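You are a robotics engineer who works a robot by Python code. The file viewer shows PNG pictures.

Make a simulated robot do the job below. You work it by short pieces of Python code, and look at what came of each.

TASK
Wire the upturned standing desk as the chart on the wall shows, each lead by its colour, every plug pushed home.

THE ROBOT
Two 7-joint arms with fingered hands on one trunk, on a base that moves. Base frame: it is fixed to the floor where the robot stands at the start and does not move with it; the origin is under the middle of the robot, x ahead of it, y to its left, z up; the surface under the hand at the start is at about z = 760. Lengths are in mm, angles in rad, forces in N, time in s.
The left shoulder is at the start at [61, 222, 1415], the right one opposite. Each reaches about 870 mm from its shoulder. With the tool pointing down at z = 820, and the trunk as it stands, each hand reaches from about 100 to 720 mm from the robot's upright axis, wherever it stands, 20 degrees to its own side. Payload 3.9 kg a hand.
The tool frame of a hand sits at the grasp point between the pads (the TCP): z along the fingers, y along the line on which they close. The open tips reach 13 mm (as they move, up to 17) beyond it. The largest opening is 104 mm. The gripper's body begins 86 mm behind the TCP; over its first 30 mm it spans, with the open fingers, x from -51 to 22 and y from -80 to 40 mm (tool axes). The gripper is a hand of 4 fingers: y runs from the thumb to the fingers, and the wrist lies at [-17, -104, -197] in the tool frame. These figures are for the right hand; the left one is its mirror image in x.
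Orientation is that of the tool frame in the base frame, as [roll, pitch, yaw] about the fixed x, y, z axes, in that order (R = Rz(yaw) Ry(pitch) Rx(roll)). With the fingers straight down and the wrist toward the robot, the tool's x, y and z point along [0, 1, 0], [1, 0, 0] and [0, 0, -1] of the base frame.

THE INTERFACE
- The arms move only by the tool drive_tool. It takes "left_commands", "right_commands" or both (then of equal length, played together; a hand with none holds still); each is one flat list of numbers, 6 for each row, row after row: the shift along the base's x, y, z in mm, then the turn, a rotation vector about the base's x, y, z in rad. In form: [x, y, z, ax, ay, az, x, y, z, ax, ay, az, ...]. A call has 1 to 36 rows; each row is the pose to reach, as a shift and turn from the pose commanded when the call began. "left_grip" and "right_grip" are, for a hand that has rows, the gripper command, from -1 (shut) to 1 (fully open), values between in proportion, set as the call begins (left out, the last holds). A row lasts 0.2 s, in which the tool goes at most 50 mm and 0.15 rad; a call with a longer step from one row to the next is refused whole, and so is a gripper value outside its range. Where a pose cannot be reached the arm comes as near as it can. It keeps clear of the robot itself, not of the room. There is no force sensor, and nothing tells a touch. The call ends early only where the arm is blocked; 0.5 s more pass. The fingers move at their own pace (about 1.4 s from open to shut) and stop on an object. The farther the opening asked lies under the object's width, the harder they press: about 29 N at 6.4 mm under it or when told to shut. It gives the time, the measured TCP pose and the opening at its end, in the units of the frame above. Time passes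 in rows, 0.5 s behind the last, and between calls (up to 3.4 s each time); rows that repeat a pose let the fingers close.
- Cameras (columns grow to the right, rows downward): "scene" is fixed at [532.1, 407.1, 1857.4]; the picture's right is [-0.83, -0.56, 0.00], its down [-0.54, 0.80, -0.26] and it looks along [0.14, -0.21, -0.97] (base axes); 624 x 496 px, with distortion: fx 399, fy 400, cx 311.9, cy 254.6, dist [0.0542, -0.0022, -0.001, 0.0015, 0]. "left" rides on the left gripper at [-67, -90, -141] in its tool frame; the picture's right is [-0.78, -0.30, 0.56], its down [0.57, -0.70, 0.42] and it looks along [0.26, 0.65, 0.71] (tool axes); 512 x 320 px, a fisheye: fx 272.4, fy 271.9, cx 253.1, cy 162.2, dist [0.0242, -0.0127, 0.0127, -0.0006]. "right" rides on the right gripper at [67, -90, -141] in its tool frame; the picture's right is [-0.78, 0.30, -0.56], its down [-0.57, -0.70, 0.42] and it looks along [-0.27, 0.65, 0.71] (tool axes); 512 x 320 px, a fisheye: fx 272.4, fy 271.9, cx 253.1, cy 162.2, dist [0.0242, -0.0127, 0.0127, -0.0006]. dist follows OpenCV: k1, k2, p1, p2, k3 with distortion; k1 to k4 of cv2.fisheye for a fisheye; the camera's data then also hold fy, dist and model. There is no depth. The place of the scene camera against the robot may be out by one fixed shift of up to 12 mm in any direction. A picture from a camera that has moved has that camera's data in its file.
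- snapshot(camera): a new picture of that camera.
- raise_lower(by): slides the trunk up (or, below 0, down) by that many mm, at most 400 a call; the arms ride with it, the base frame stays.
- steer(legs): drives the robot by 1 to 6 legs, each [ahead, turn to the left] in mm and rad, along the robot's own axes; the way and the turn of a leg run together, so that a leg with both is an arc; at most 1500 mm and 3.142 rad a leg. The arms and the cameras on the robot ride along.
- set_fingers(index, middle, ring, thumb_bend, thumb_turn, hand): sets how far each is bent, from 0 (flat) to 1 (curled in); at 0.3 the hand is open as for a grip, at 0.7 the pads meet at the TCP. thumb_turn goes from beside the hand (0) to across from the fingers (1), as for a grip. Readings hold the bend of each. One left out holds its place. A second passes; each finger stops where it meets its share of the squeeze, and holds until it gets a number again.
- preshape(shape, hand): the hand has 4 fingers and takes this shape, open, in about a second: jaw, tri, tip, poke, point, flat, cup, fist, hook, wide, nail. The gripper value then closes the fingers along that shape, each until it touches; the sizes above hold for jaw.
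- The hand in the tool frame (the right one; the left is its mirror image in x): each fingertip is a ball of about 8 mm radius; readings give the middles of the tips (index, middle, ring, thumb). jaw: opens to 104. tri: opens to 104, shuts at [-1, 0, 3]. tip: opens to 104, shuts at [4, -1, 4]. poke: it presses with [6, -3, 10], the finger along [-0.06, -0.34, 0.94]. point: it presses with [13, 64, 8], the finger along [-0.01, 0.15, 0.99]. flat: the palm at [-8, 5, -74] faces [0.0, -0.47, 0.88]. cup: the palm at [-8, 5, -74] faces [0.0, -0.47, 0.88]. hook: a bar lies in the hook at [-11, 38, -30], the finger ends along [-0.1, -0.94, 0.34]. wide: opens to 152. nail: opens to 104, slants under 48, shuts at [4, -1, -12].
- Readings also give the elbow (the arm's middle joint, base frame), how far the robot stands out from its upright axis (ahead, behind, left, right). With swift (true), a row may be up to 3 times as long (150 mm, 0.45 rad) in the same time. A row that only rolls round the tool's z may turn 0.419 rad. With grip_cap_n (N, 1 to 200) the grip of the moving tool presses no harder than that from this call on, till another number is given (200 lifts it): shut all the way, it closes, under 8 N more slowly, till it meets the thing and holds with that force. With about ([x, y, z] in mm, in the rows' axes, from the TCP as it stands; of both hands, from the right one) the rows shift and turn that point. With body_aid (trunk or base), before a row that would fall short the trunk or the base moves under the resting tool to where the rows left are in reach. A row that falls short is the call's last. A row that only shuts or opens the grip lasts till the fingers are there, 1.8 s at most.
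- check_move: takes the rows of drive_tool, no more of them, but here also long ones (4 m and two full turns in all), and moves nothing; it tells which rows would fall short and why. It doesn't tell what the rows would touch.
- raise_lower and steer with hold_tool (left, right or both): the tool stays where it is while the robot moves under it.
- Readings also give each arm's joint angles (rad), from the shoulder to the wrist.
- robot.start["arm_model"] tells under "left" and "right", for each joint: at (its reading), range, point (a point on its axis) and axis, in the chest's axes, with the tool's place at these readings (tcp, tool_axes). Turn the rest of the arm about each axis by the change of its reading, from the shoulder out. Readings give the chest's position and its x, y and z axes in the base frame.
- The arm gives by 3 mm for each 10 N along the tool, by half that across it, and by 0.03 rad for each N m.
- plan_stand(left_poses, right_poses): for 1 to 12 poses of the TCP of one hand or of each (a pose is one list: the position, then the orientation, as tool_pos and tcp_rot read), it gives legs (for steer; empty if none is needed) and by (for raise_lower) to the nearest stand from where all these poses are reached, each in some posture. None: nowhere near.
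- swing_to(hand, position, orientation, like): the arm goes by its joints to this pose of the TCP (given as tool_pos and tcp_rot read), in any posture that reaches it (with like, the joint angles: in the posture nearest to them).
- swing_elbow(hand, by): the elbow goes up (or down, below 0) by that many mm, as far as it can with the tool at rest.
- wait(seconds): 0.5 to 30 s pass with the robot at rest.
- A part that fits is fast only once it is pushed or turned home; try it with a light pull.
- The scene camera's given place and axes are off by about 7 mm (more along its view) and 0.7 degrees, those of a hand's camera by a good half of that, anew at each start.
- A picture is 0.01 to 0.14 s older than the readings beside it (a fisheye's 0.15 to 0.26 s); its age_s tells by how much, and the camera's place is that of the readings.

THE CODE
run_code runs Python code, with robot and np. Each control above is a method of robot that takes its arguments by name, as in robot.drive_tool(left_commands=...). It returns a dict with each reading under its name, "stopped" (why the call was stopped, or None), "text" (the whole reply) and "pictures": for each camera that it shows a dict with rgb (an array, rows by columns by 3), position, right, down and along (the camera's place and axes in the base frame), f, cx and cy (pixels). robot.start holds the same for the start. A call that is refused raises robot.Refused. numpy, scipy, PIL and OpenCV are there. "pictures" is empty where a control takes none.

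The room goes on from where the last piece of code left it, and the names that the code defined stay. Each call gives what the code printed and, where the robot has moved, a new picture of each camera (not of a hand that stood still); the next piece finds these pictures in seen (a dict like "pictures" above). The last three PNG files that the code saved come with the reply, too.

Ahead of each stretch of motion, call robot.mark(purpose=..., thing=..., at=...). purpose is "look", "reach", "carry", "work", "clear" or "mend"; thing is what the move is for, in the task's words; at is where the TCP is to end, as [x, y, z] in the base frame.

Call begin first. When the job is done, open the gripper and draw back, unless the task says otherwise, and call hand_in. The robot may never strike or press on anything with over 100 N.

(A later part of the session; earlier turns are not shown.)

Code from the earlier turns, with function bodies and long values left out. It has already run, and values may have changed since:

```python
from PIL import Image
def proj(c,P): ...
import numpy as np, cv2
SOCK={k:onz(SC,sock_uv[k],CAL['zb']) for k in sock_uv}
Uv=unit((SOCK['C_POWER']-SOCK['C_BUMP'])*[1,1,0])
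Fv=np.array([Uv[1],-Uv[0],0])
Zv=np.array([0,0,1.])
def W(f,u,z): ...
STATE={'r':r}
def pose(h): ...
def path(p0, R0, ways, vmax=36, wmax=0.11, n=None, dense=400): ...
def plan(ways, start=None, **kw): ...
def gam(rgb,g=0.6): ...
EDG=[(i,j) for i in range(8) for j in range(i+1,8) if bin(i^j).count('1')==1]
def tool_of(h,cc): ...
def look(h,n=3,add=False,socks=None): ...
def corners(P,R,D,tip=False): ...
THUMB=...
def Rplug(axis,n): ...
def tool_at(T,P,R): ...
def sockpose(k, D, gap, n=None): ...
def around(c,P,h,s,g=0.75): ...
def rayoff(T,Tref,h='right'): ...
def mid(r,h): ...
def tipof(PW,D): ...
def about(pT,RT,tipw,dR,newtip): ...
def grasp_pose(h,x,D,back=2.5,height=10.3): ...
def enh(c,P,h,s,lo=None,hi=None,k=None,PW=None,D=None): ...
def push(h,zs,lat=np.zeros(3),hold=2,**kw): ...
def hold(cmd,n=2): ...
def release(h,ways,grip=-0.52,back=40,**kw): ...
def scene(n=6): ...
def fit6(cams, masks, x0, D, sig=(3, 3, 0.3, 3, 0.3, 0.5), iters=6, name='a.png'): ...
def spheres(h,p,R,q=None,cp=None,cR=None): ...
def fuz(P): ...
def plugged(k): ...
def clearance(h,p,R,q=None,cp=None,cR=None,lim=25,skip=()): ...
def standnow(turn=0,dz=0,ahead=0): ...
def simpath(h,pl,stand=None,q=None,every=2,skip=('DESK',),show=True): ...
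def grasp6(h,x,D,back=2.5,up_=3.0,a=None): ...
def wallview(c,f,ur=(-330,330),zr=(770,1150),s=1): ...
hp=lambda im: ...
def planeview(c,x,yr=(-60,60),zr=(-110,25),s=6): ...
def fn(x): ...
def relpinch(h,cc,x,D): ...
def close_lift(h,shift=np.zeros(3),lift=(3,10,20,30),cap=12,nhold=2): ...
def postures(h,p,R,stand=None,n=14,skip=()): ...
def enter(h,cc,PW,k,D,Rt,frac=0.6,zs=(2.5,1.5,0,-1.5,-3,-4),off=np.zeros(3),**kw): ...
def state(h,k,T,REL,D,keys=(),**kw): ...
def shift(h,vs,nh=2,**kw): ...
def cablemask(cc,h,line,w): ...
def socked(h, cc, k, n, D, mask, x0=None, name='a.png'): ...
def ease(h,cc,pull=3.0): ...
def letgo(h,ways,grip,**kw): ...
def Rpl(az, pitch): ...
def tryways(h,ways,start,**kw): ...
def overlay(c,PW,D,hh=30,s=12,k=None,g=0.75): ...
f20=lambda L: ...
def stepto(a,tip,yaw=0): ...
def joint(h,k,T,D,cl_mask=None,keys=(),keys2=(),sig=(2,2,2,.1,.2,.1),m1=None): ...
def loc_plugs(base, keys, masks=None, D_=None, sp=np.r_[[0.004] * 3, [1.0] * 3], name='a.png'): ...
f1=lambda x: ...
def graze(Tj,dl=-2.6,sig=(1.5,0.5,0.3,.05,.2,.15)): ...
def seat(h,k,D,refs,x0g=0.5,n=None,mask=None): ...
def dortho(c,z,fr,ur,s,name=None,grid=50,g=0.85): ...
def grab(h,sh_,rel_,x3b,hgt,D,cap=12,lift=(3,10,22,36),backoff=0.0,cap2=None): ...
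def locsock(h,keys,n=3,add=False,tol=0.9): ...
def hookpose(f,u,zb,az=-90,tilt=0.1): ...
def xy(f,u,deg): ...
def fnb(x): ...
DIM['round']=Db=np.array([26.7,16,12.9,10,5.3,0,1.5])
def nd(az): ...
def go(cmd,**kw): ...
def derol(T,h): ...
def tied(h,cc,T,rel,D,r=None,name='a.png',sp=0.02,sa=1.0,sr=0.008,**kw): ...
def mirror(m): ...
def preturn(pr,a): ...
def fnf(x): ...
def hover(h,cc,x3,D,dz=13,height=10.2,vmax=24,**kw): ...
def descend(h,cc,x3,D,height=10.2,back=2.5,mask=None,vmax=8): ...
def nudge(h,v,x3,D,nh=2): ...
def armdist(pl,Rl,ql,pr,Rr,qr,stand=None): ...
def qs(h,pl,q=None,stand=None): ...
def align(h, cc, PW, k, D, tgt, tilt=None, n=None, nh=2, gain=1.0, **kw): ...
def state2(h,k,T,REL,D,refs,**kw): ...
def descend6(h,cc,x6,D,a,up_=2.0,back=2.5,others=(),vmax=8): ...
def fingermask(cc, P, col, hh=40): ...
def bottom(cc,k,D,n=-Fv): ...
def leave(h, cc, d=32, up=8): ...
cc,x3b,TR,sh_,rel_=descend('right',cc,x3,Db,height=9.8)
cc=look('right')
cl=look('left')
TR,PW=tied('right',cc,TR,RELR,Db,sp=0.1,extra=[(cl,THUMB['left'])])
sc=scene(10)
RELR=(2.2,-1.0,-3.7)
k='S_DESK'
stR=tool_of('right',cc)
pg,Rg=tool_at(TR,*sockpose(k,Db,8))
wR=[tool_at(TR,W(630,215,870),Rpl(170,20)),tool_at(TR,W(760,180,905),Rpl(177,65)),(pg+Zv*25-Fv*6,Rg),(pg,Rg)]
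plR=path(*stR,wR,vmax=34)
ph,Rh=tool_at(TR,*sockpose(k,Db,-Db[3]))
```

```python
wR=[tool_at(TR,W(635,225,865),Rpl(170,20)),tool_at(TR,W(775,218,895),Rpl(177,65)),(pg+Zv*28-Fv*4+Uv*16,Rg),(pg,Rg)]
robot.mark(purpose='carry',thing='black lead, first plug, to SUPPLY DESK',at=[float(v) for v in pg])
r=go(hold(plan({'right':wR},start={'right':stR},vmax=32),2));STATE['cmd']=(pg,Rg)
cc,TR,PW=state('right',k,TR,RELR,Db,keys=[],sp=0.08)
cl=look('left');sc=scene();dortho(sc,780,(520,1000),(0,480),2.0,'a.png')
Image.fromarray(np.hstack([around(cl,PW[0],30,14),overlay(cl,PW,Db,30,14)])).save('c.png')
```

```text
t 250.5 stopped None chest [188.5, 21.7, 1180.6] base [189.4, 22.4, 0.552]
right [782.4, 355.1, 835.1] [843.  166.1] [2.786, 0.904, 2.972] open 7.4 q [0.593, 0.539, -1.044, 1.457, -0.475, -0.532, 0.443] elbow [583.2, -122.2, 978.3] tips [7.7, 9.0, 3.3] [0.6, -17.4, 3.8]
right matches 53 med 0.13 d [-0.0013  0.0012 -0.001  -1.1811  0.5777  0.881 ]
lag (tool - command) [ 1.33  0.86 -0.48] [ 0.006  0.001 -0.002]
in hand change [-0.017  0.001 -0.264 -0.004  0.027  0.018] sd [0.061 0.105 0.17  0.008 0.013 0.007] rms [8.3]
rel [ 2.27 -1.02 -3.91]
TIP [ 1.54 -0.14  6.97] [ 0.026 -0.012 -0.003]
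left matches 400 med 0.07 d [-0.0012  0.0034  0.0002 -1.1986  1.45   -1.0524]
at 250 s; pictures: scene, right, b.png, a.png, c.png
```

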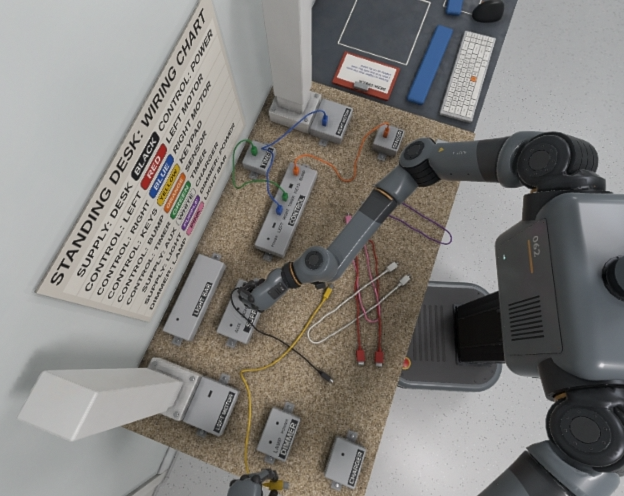

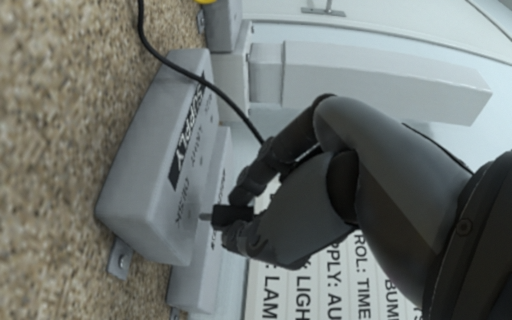

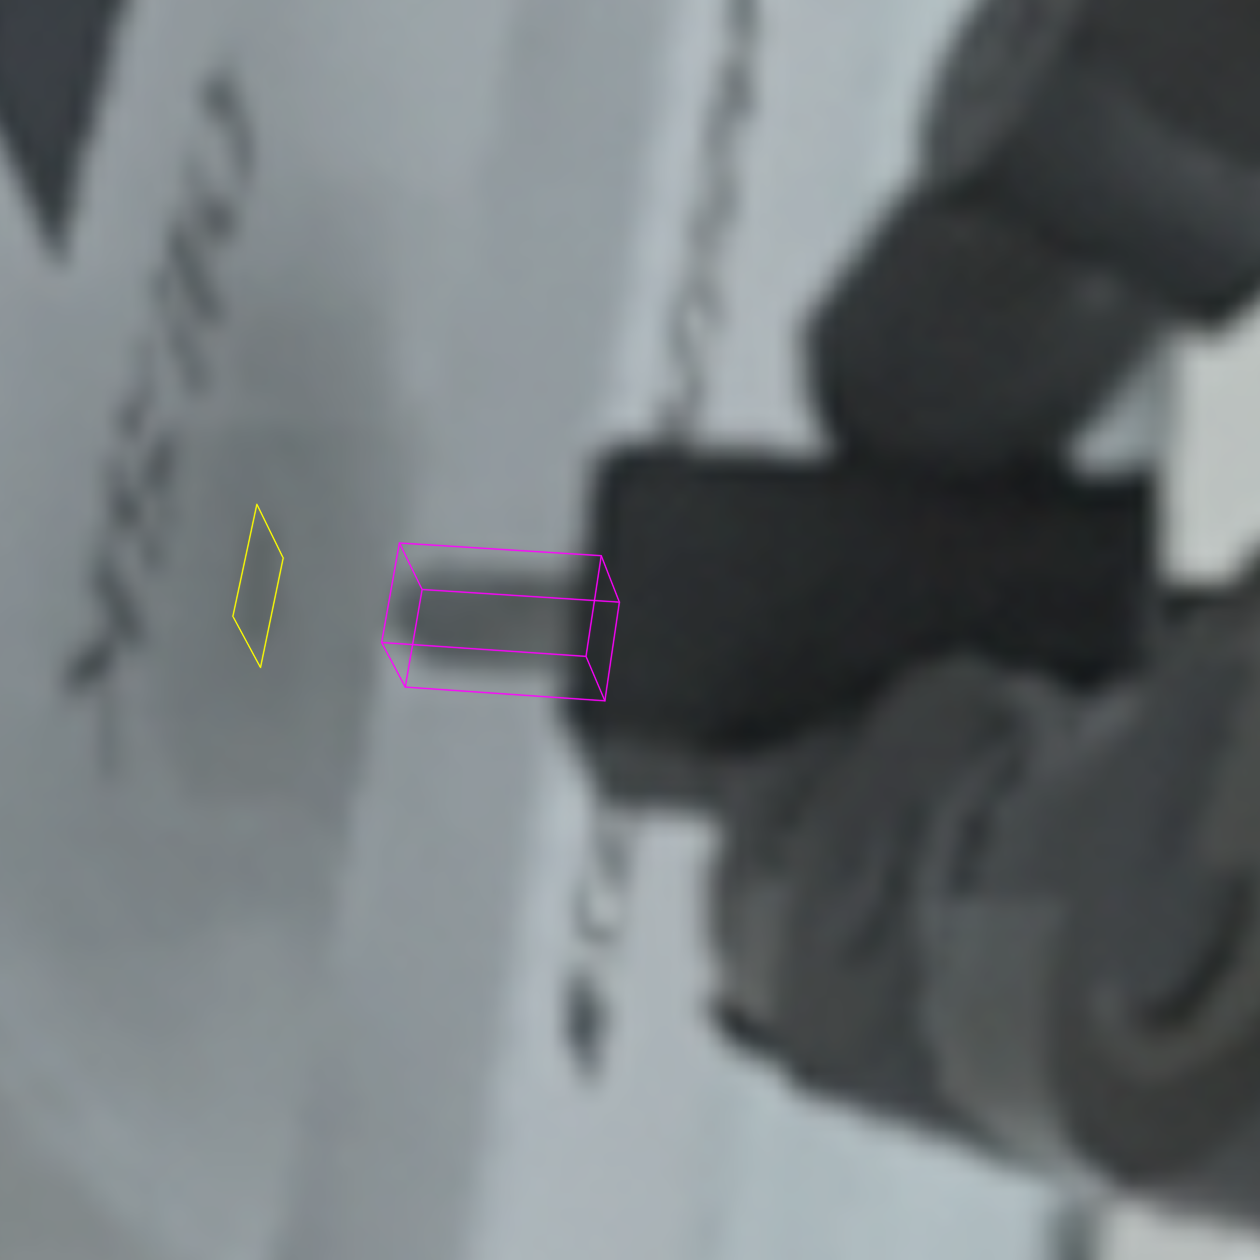

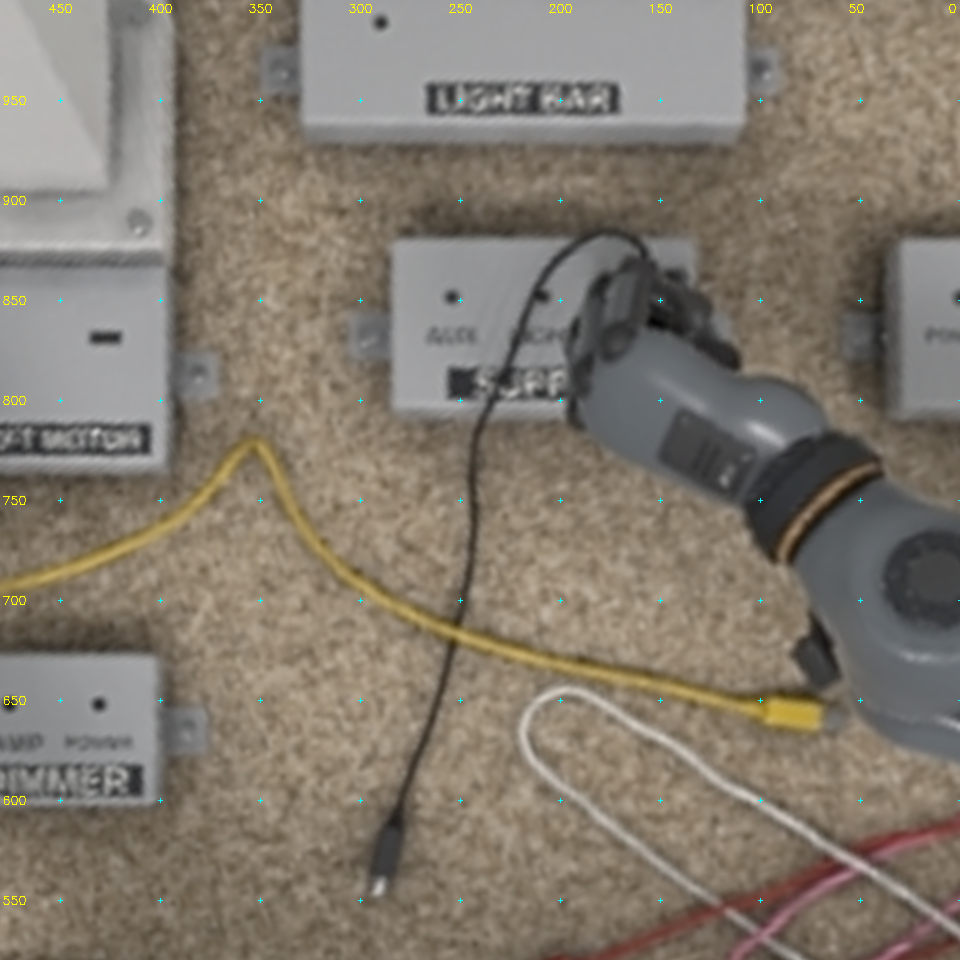

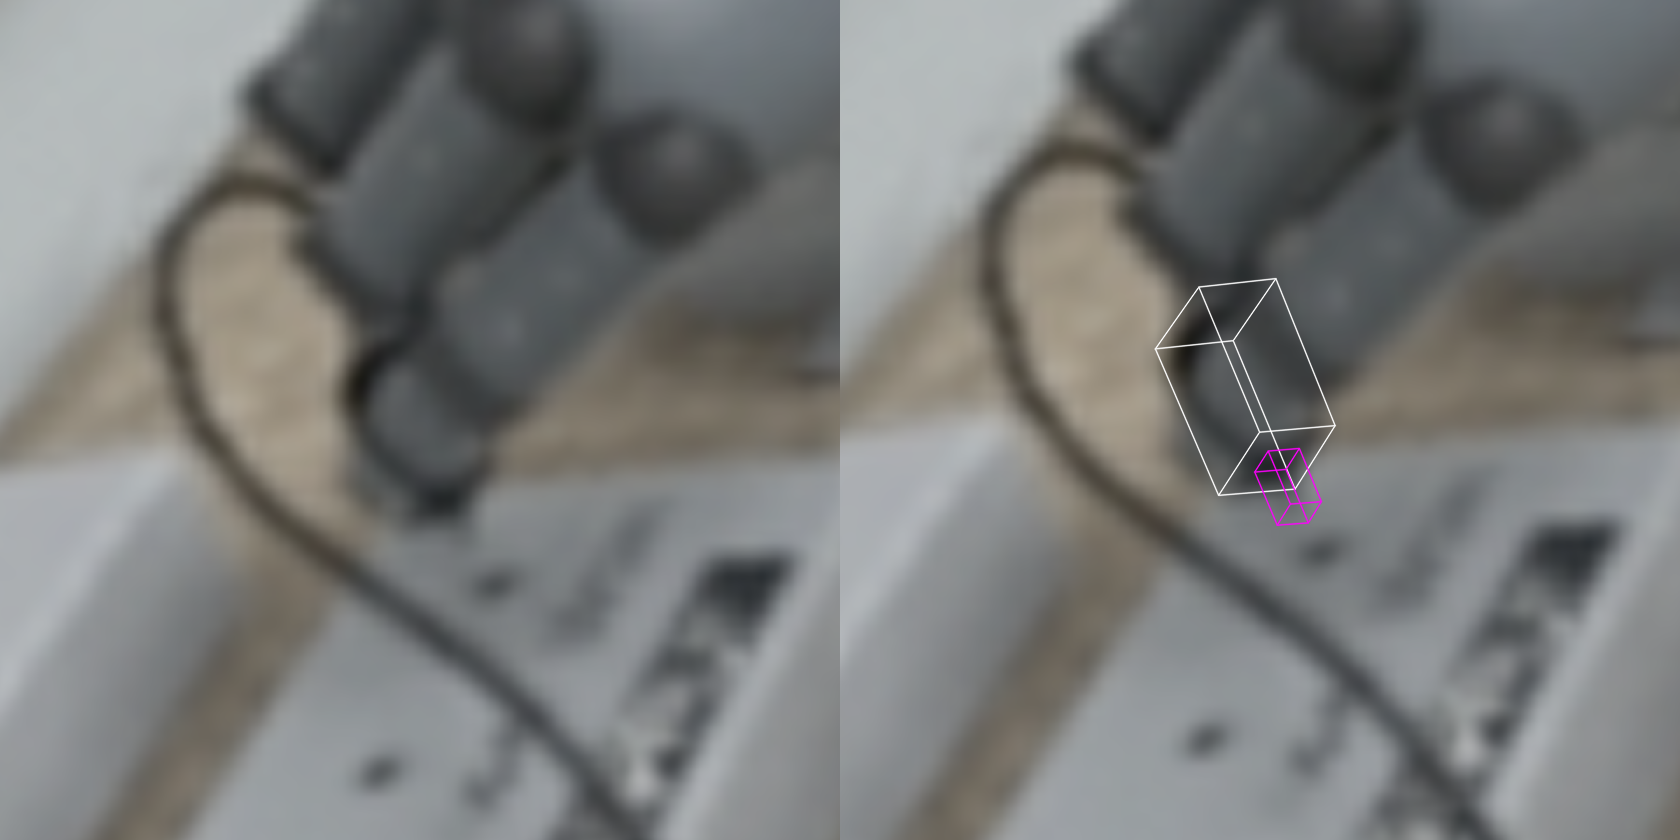

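```python
cl=locsock('left',['S_DESK','S_LIGHT'],n=10)
def tipview(c,PW,k,D,h=12,s=32,lo=None,hi=None):
    P=SOCK[k]+Zv*8;u,v=proj(c,P);im=enh(c,P,h,s,lo,hi);im0=im.copy();f=lambda Q:tuple((((proj(c,Q)-[u-h,v-h])*s)*16).astype(int))
    cv2.circle(im,f(SOCK[k]),60,(255,255,0),-1,cv2.LINE_AA,4);cv2.line(im,f(tipof(PW,D)),f(PW[0]+PW[1][:,0]*D[0]/2),(255,0,255),1,cv2.LINE_AA,4)
    cv2.line(im,f(SOCK[k]),f(SOCK[k]+Zv*20),(255,255,0),1,cv2.LINE_AA,4)
    Q=corners(*PW,D,False)
    for i,j in EDG: cv2.line(im,f(Q[i]),f(Q[j]),(255,255,255),1,cv2.LINE_AA,4)
    return np.hstack([im0,im])
Image.fromarray(tipview(cl,PW,k,Db)).save('a.png');print(proj(cl,SOCK[k]+Fv)-proj(cl,SOCK[k]),proj(cl,SOCK[k]+Uv)-proj(cl,SOCK[k]))
```

```text
{'S_DESK': ([0.05, 0.09], [0.34, -0.28], 12.7), 'S_LIGHT': ([0.14, -0.02], [-0.03, -0.32], 3.2)}
left matches 400 med 0.07 d [-0.0011  0.0034  0.0002 -1.1876  1.4638 -1.0556]
[-0.41183266  0.0380649 ] [-0.17671328  0.28206375]
at 250 s; pictures: a.png
```

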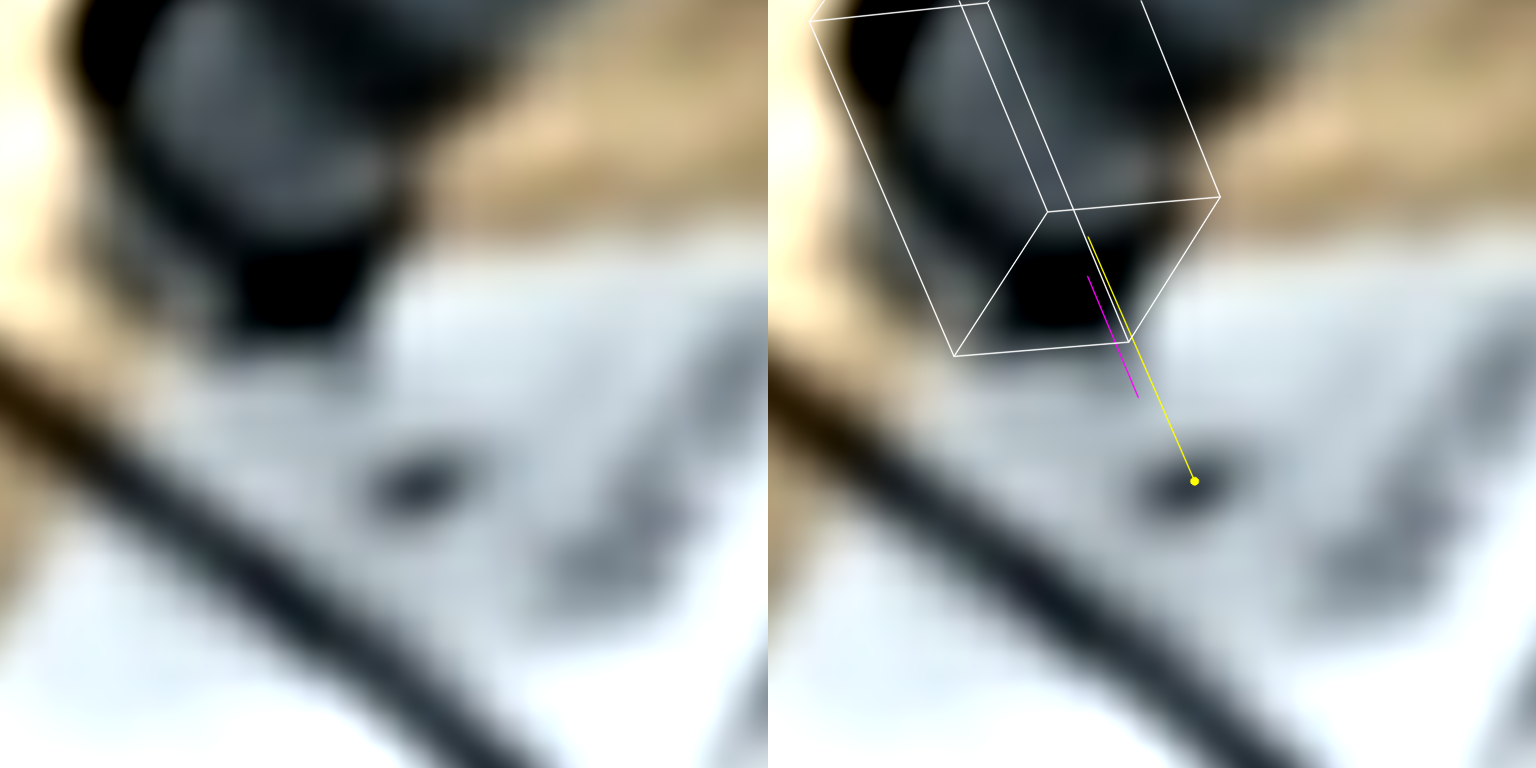

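```python
ph,Rh=tool_at(TR,*sockpose(k,Db,-Db[3]))
robot.mark(purpose='work',thing='black plug into SUPPLY DESK',at=[float(v) for v in ph])
r=shift('right',[W(-1.2,0.3,-2.4),W(-1.8,0.4,-4.8)],nh=2)
cc,TR,PW=state('right',k,TR,RELR,Db,keys=[])
cl=locsock('left',['S_LIGHT'],n=8);Image.fromarray(tipview(cl,PW,k,Db)).save('a.png')
```

```text
t 251.3 stopped None chest [188.5, 21.7, 1180.6] base [189.4, 22.4, 0.552]
right [781.4, 354.2, 830.8] [841.8 165.5] [2.786, 0.904, 2.972] open 7.4 q [0.579, 0.531, -1.038, 1.449, -0.497, -0.525, 0.45] elbow [575.8, -128.4, 972.7] tips [7.7, 9.0, 3.3] [0.6, -17.4, 3.8]
right matches 52 med 0.14 d [-0.0008 -0.     -0.0017 -2.1069 -0.8109  0.704 ]
lag (tool - command) [ 0.64  0.66 -1.11] [ 0.005  0.001 -0.001]
in hand change [ 0.037 -0.05  -0.415 -0.009  0.028 -0.035] sd [0.074 0.093 0.168 0.008 0.013 0.007] rms [7.1]
rel [ 2.38 -0.93 -4.06]
TIP [-0.1   0.86  1.61] [ 0.053  0.022 -0.007]
{'S_LIGHT': ([0.13, -0.02], [-0.05, -0.29], 2.2)}
left matches 390 med 0.06 d [-0.0009  0.0038 -0.0004 -1.2709  1.5547 -1.1936]
at 251 s; pictures: scene, right, b.png, a.png
```

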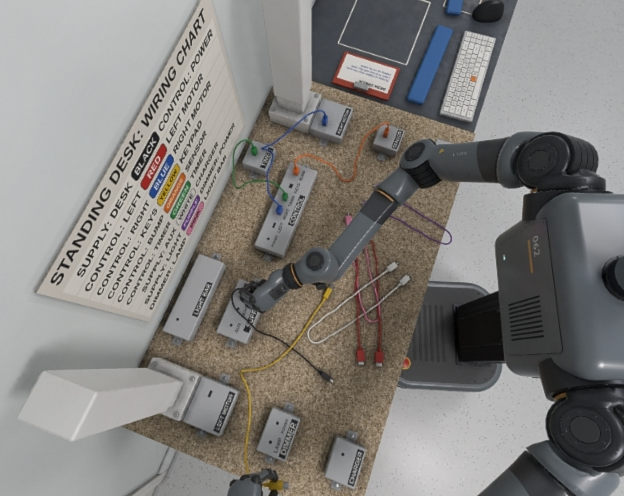

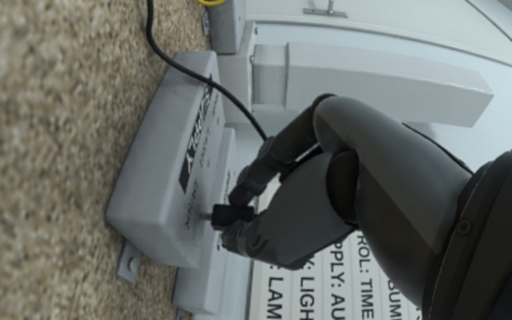

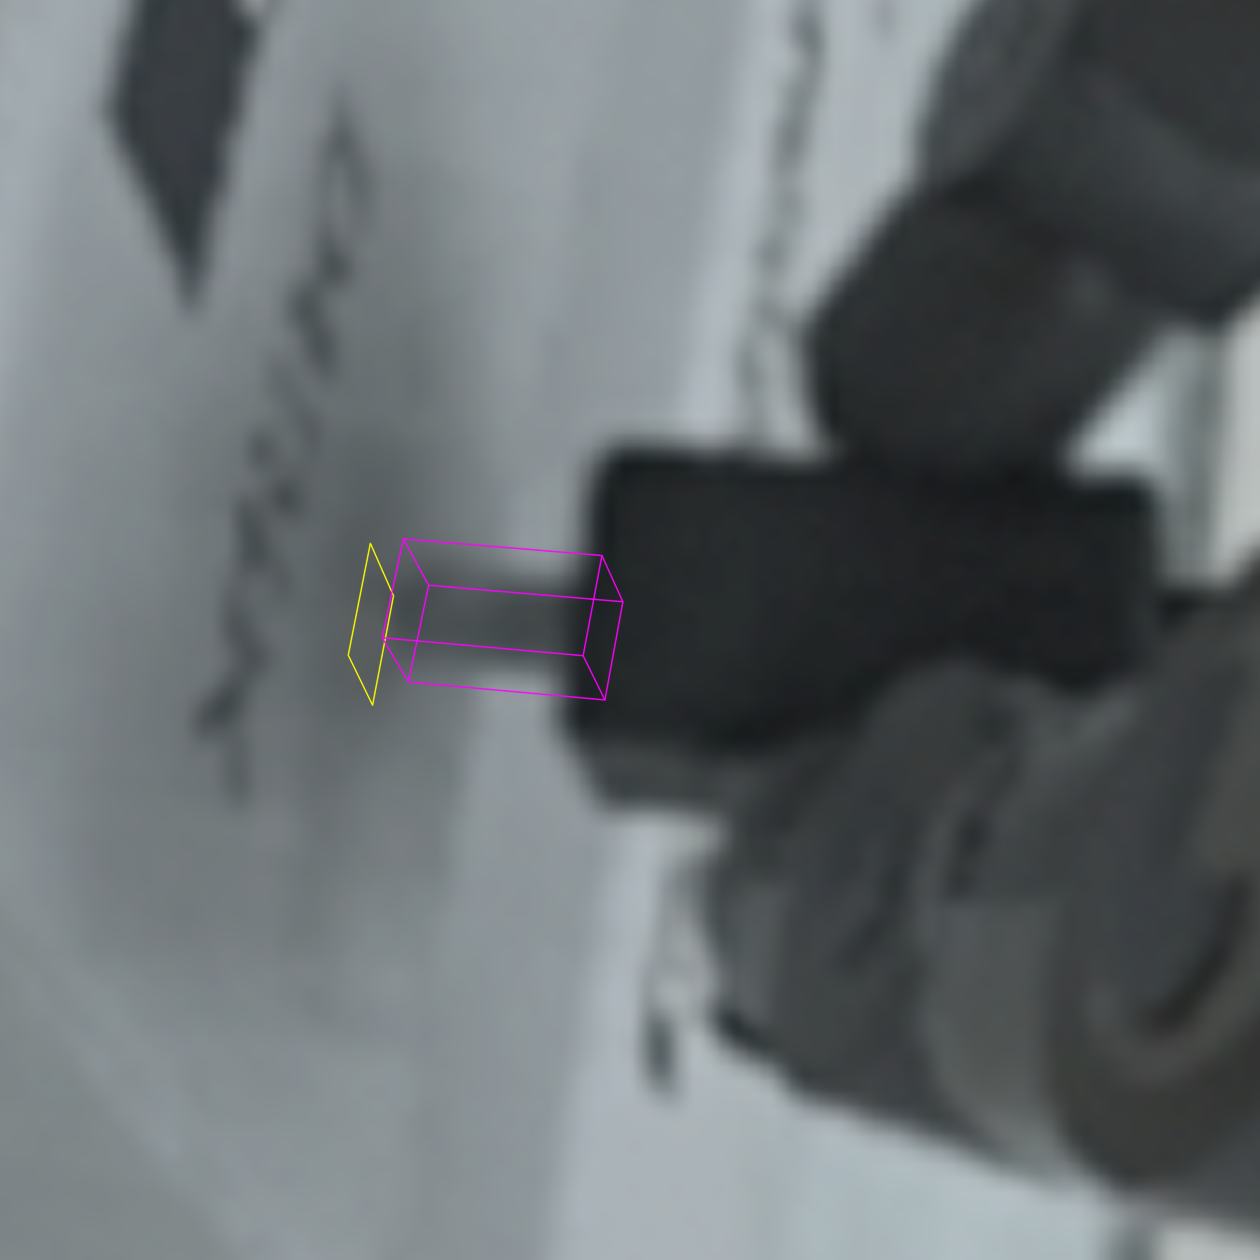

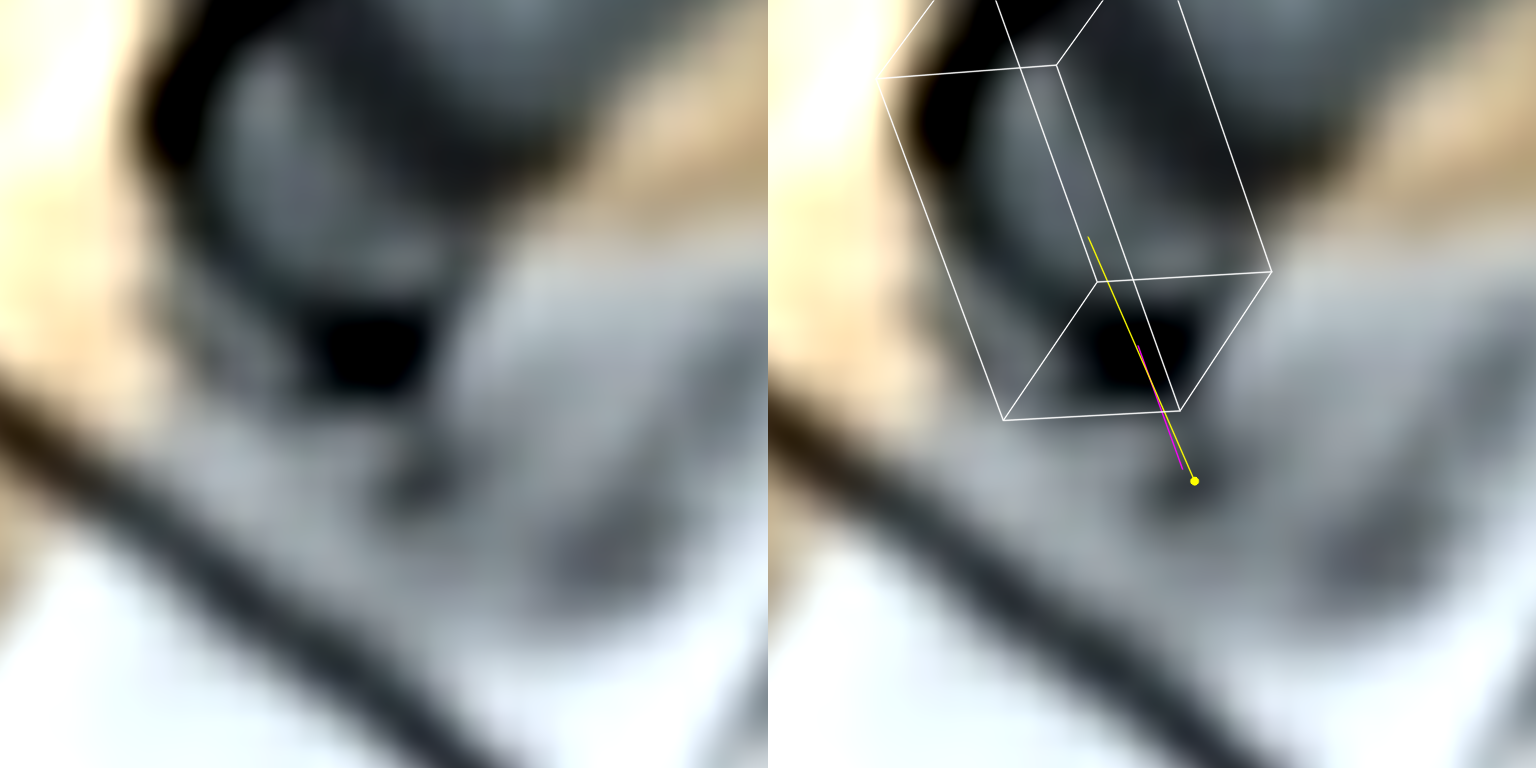

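```python
r=shift('right',[W(0.1,-0.2,-2.3),W(0.2,-0.3,-4.6),W(0.4,-0.5,-7)],nh=2)
cc,TR,PW=state('right',k,TR,RELR,Db,keys=[])
```

```text
t 252.8 stopped None chest [188.1, 21.7, 1180.6] base [189.4, 22.4, 0.552]
right [780.5, 353.4, 825.1] [840.8 164.9] [2.784, 0.904, 2.971] open 8.0 q [0.569, 0.522, -1.031, 1.435, -0.52, -0.513, 0.461] elbow [572.2, -126.5, 971.5] tips [7.5, 8.5, 4.2] [0.6, -14.4, 3.1]
right matches 52 med 0.11 d [-0.0017  0.0014 -0.0011 -0.6219 -0.5718  0.7917]
lag (tool - command) [-0.73  0.75  1.58] [ 0.007  0.001 -0.001]
in hand change [-0.296  1.617 -0.571 -0.005  0.013  0.002] sd [0.089 0.107 0.177 0.008 0.013 0.008] rms [7.6]
rel [ 1.96  0.63 -4.24]
TIP [-0.26  0.05 -1.93] [ 0.067  0.022 -0.003]
at 253 s; pictures: scene, right, b.png
```

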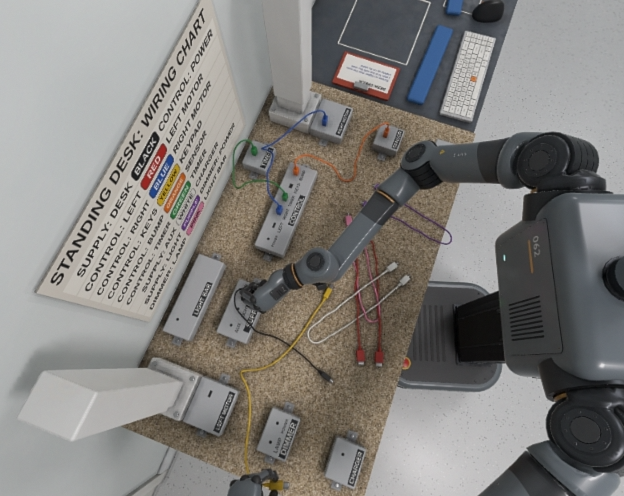

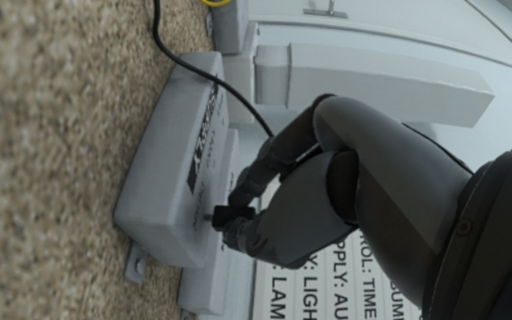

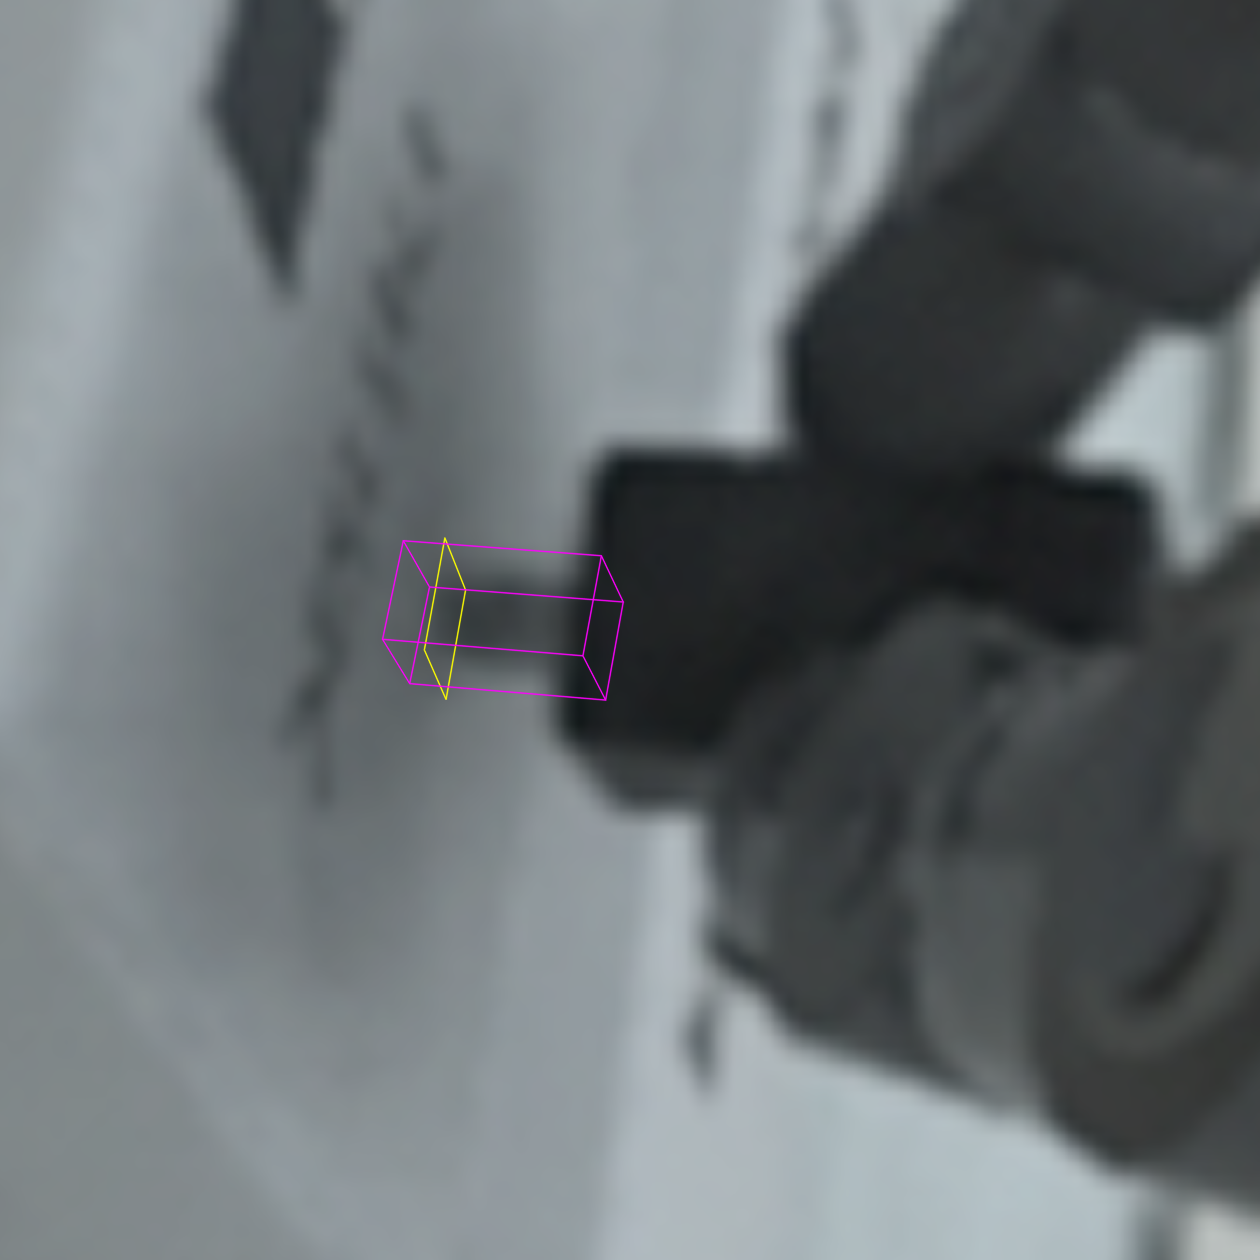

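```python
r=shift('right',[W(1.4,-0.2,-0.8),W(2.0,-0.6,-3),W(2.4,-1.0,-5.5),W(2.6,-1.4,-7.5)],nh=2,grip_cap_n=19)
cc,xs=seat('right',k,Db,[],x0g=5)
cl=locsock('left',['S_LIGHT'],n=6);Image.fromarray(tipview(cl,(SOCK[k]+Zv*(Db[0]/2+xs[0]),Rplug(-Zv,-Fv)),k,Db,h=16,s=24)).save('c.png')
```

```text
t 254.1 stopped None chest [185.5, 22.3, 1182.2] base [189.4, 22.4, 0.552]
right [779.5, 353.8, 821.4] [839.9 165.5] [2.772, 0.906, 2.962] open 7.5 q [0.559, 0.508, -1.021, 1.408, -0.55, -0.49, 0.475] elbow [569.6, -125.7, 967.0] tips [7.5, 8.5, 4.2] [-1.1, -12.9, 2.2]
right matches 52 med 0.14 d [ 0.0003  0.0006 -0.0016 -0.8445 -0.2608  1.5662]
gap 4.96 rest [-0.115  0.323  0.035  0.043 -0.145] rms 6.2
lag [-2.88  2.94  4.58]
{'S_LIGHT': ([0.04, 0.02], [0.08, -0.13], 9.1)}
left matches 389 med 0.07 d [-0.0008  0.0021 -0.0013 -0.4693  1.5562 -2.0866]
at 254 s; pictures: scene, right, a.png, b.png, c.png
```

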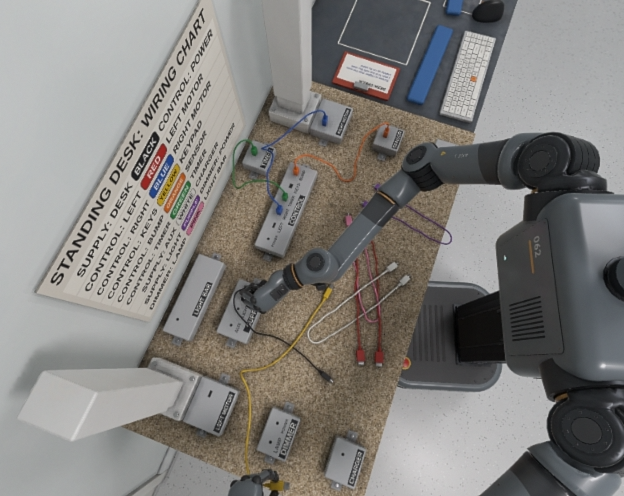

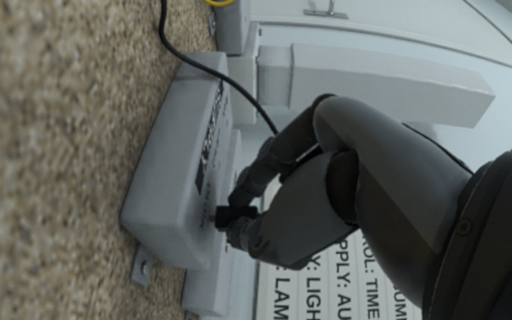

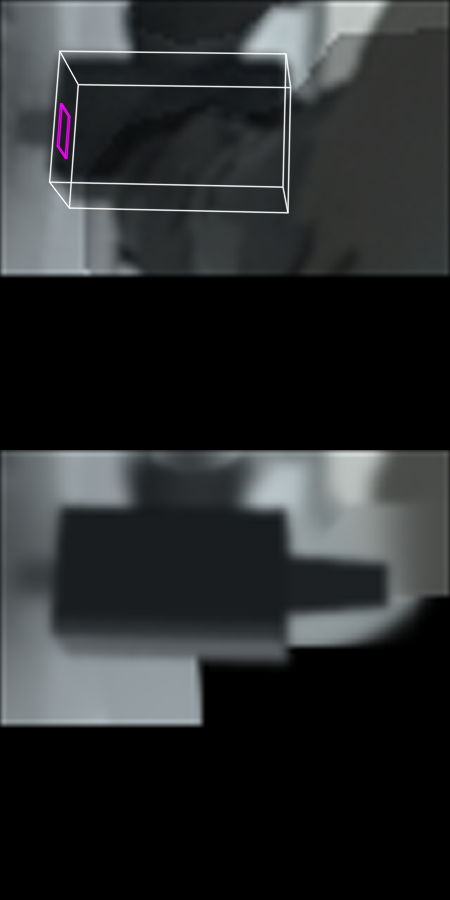

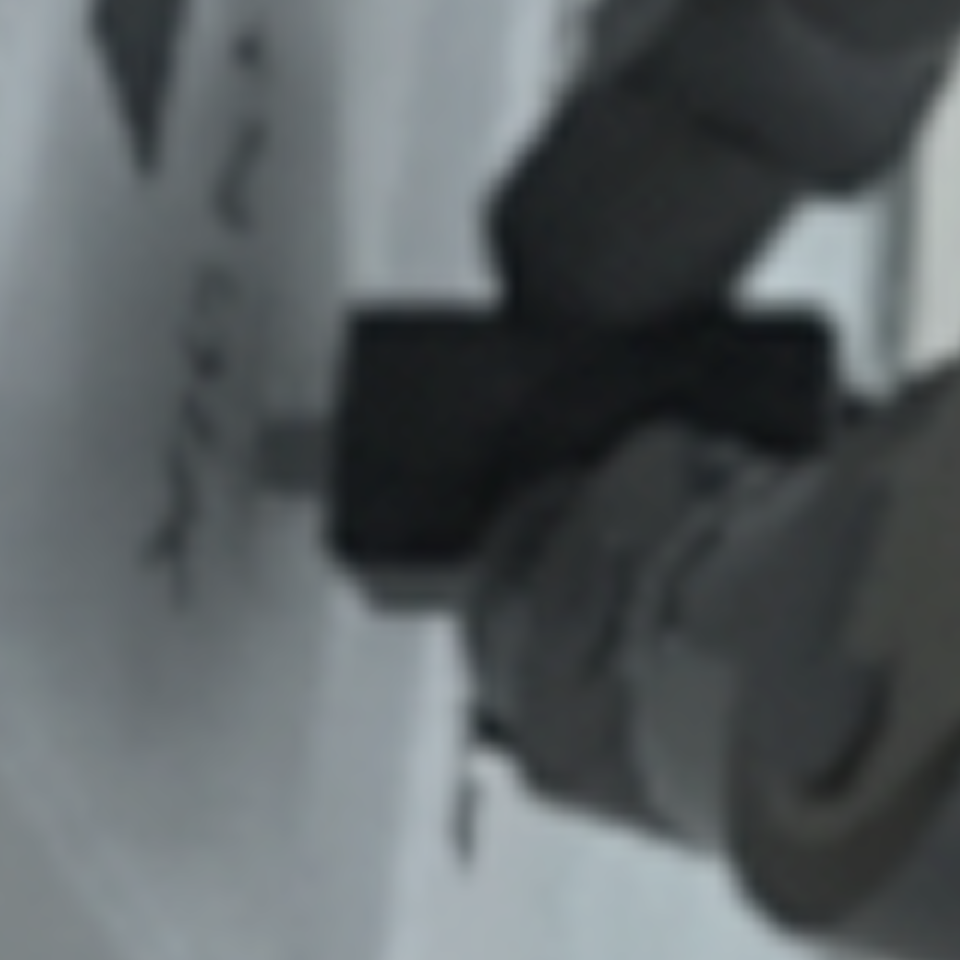

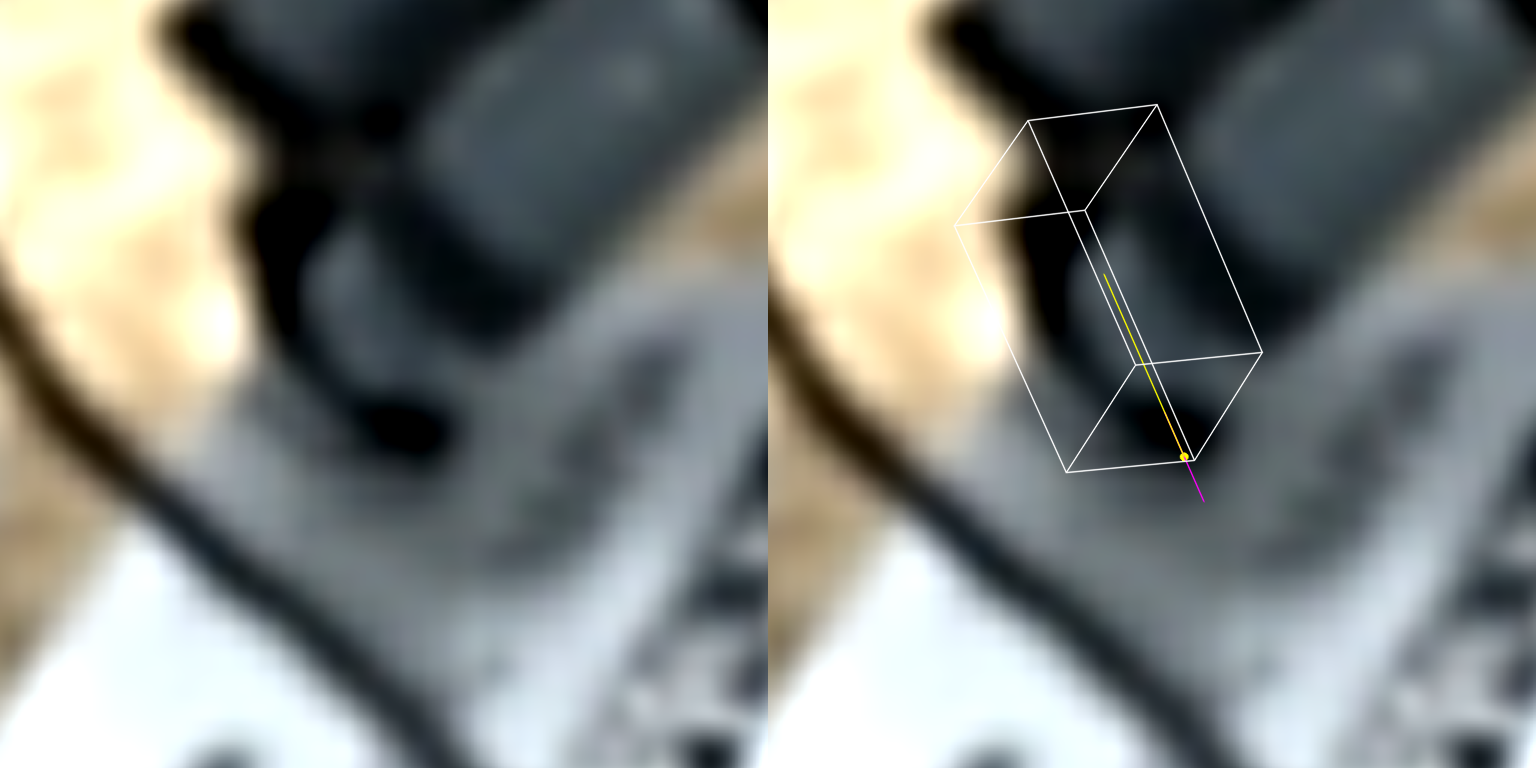

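```python
r=shift('right',[W(2.6,-1.4,-0.8),W(3.8,-2.4,-3.8),W(4.6,-3.2,-7),W(5.2,-3.8,-10)],nh=2,grip_cap_n=23)
cc,xs=seat('right',k,Db,[],x0g=1)
cl=locsock('left',['S_LIGHT'],n=6);Image.fromarray(tipview(cl,(SOCK[k]+Zv*(Db[0]/2+xs[0]),Rplug(-Zv,-Fv)),k,Db,h=16,s=24)).save('c.png')
```

```text
t 255.4 stopped None chest [185.0, 21.2, 1181.1] base [189.3, 22.4, 0.552]
right [782.3, 353.9, 815.6] [842.6 165. ] [2.768, 0.907, 2.965] open 6.7 q [0.548, 0.492, -1.004, 1.377, -0.583, -0.457, 0.49] elbow [565.8, -121.9, 967.8] tips [7.5, 8.5, 4.2] [-1.1, -12.9, 2.2]
right matches 48 med 0.14 d [-0.0014  0.001  -0.0009 -1.4978  0.3989  2.0089]
gap 0.39 rest [ 0.092  0.012 -0.    -0.019 -0.141] rms 4.2
lag [-5.46  5.78  9.42]
{'S_LIGHT': ([-0.15, 0.15], [0.45, 0.16], 10.6)}
left matches 390 med 0.07 d [-0.0012  0.0031 -0.0001 -1.2176  2.2817 -1.9521]
at 255 s; pictures: scene, right, a.png, b.png, c.png
```

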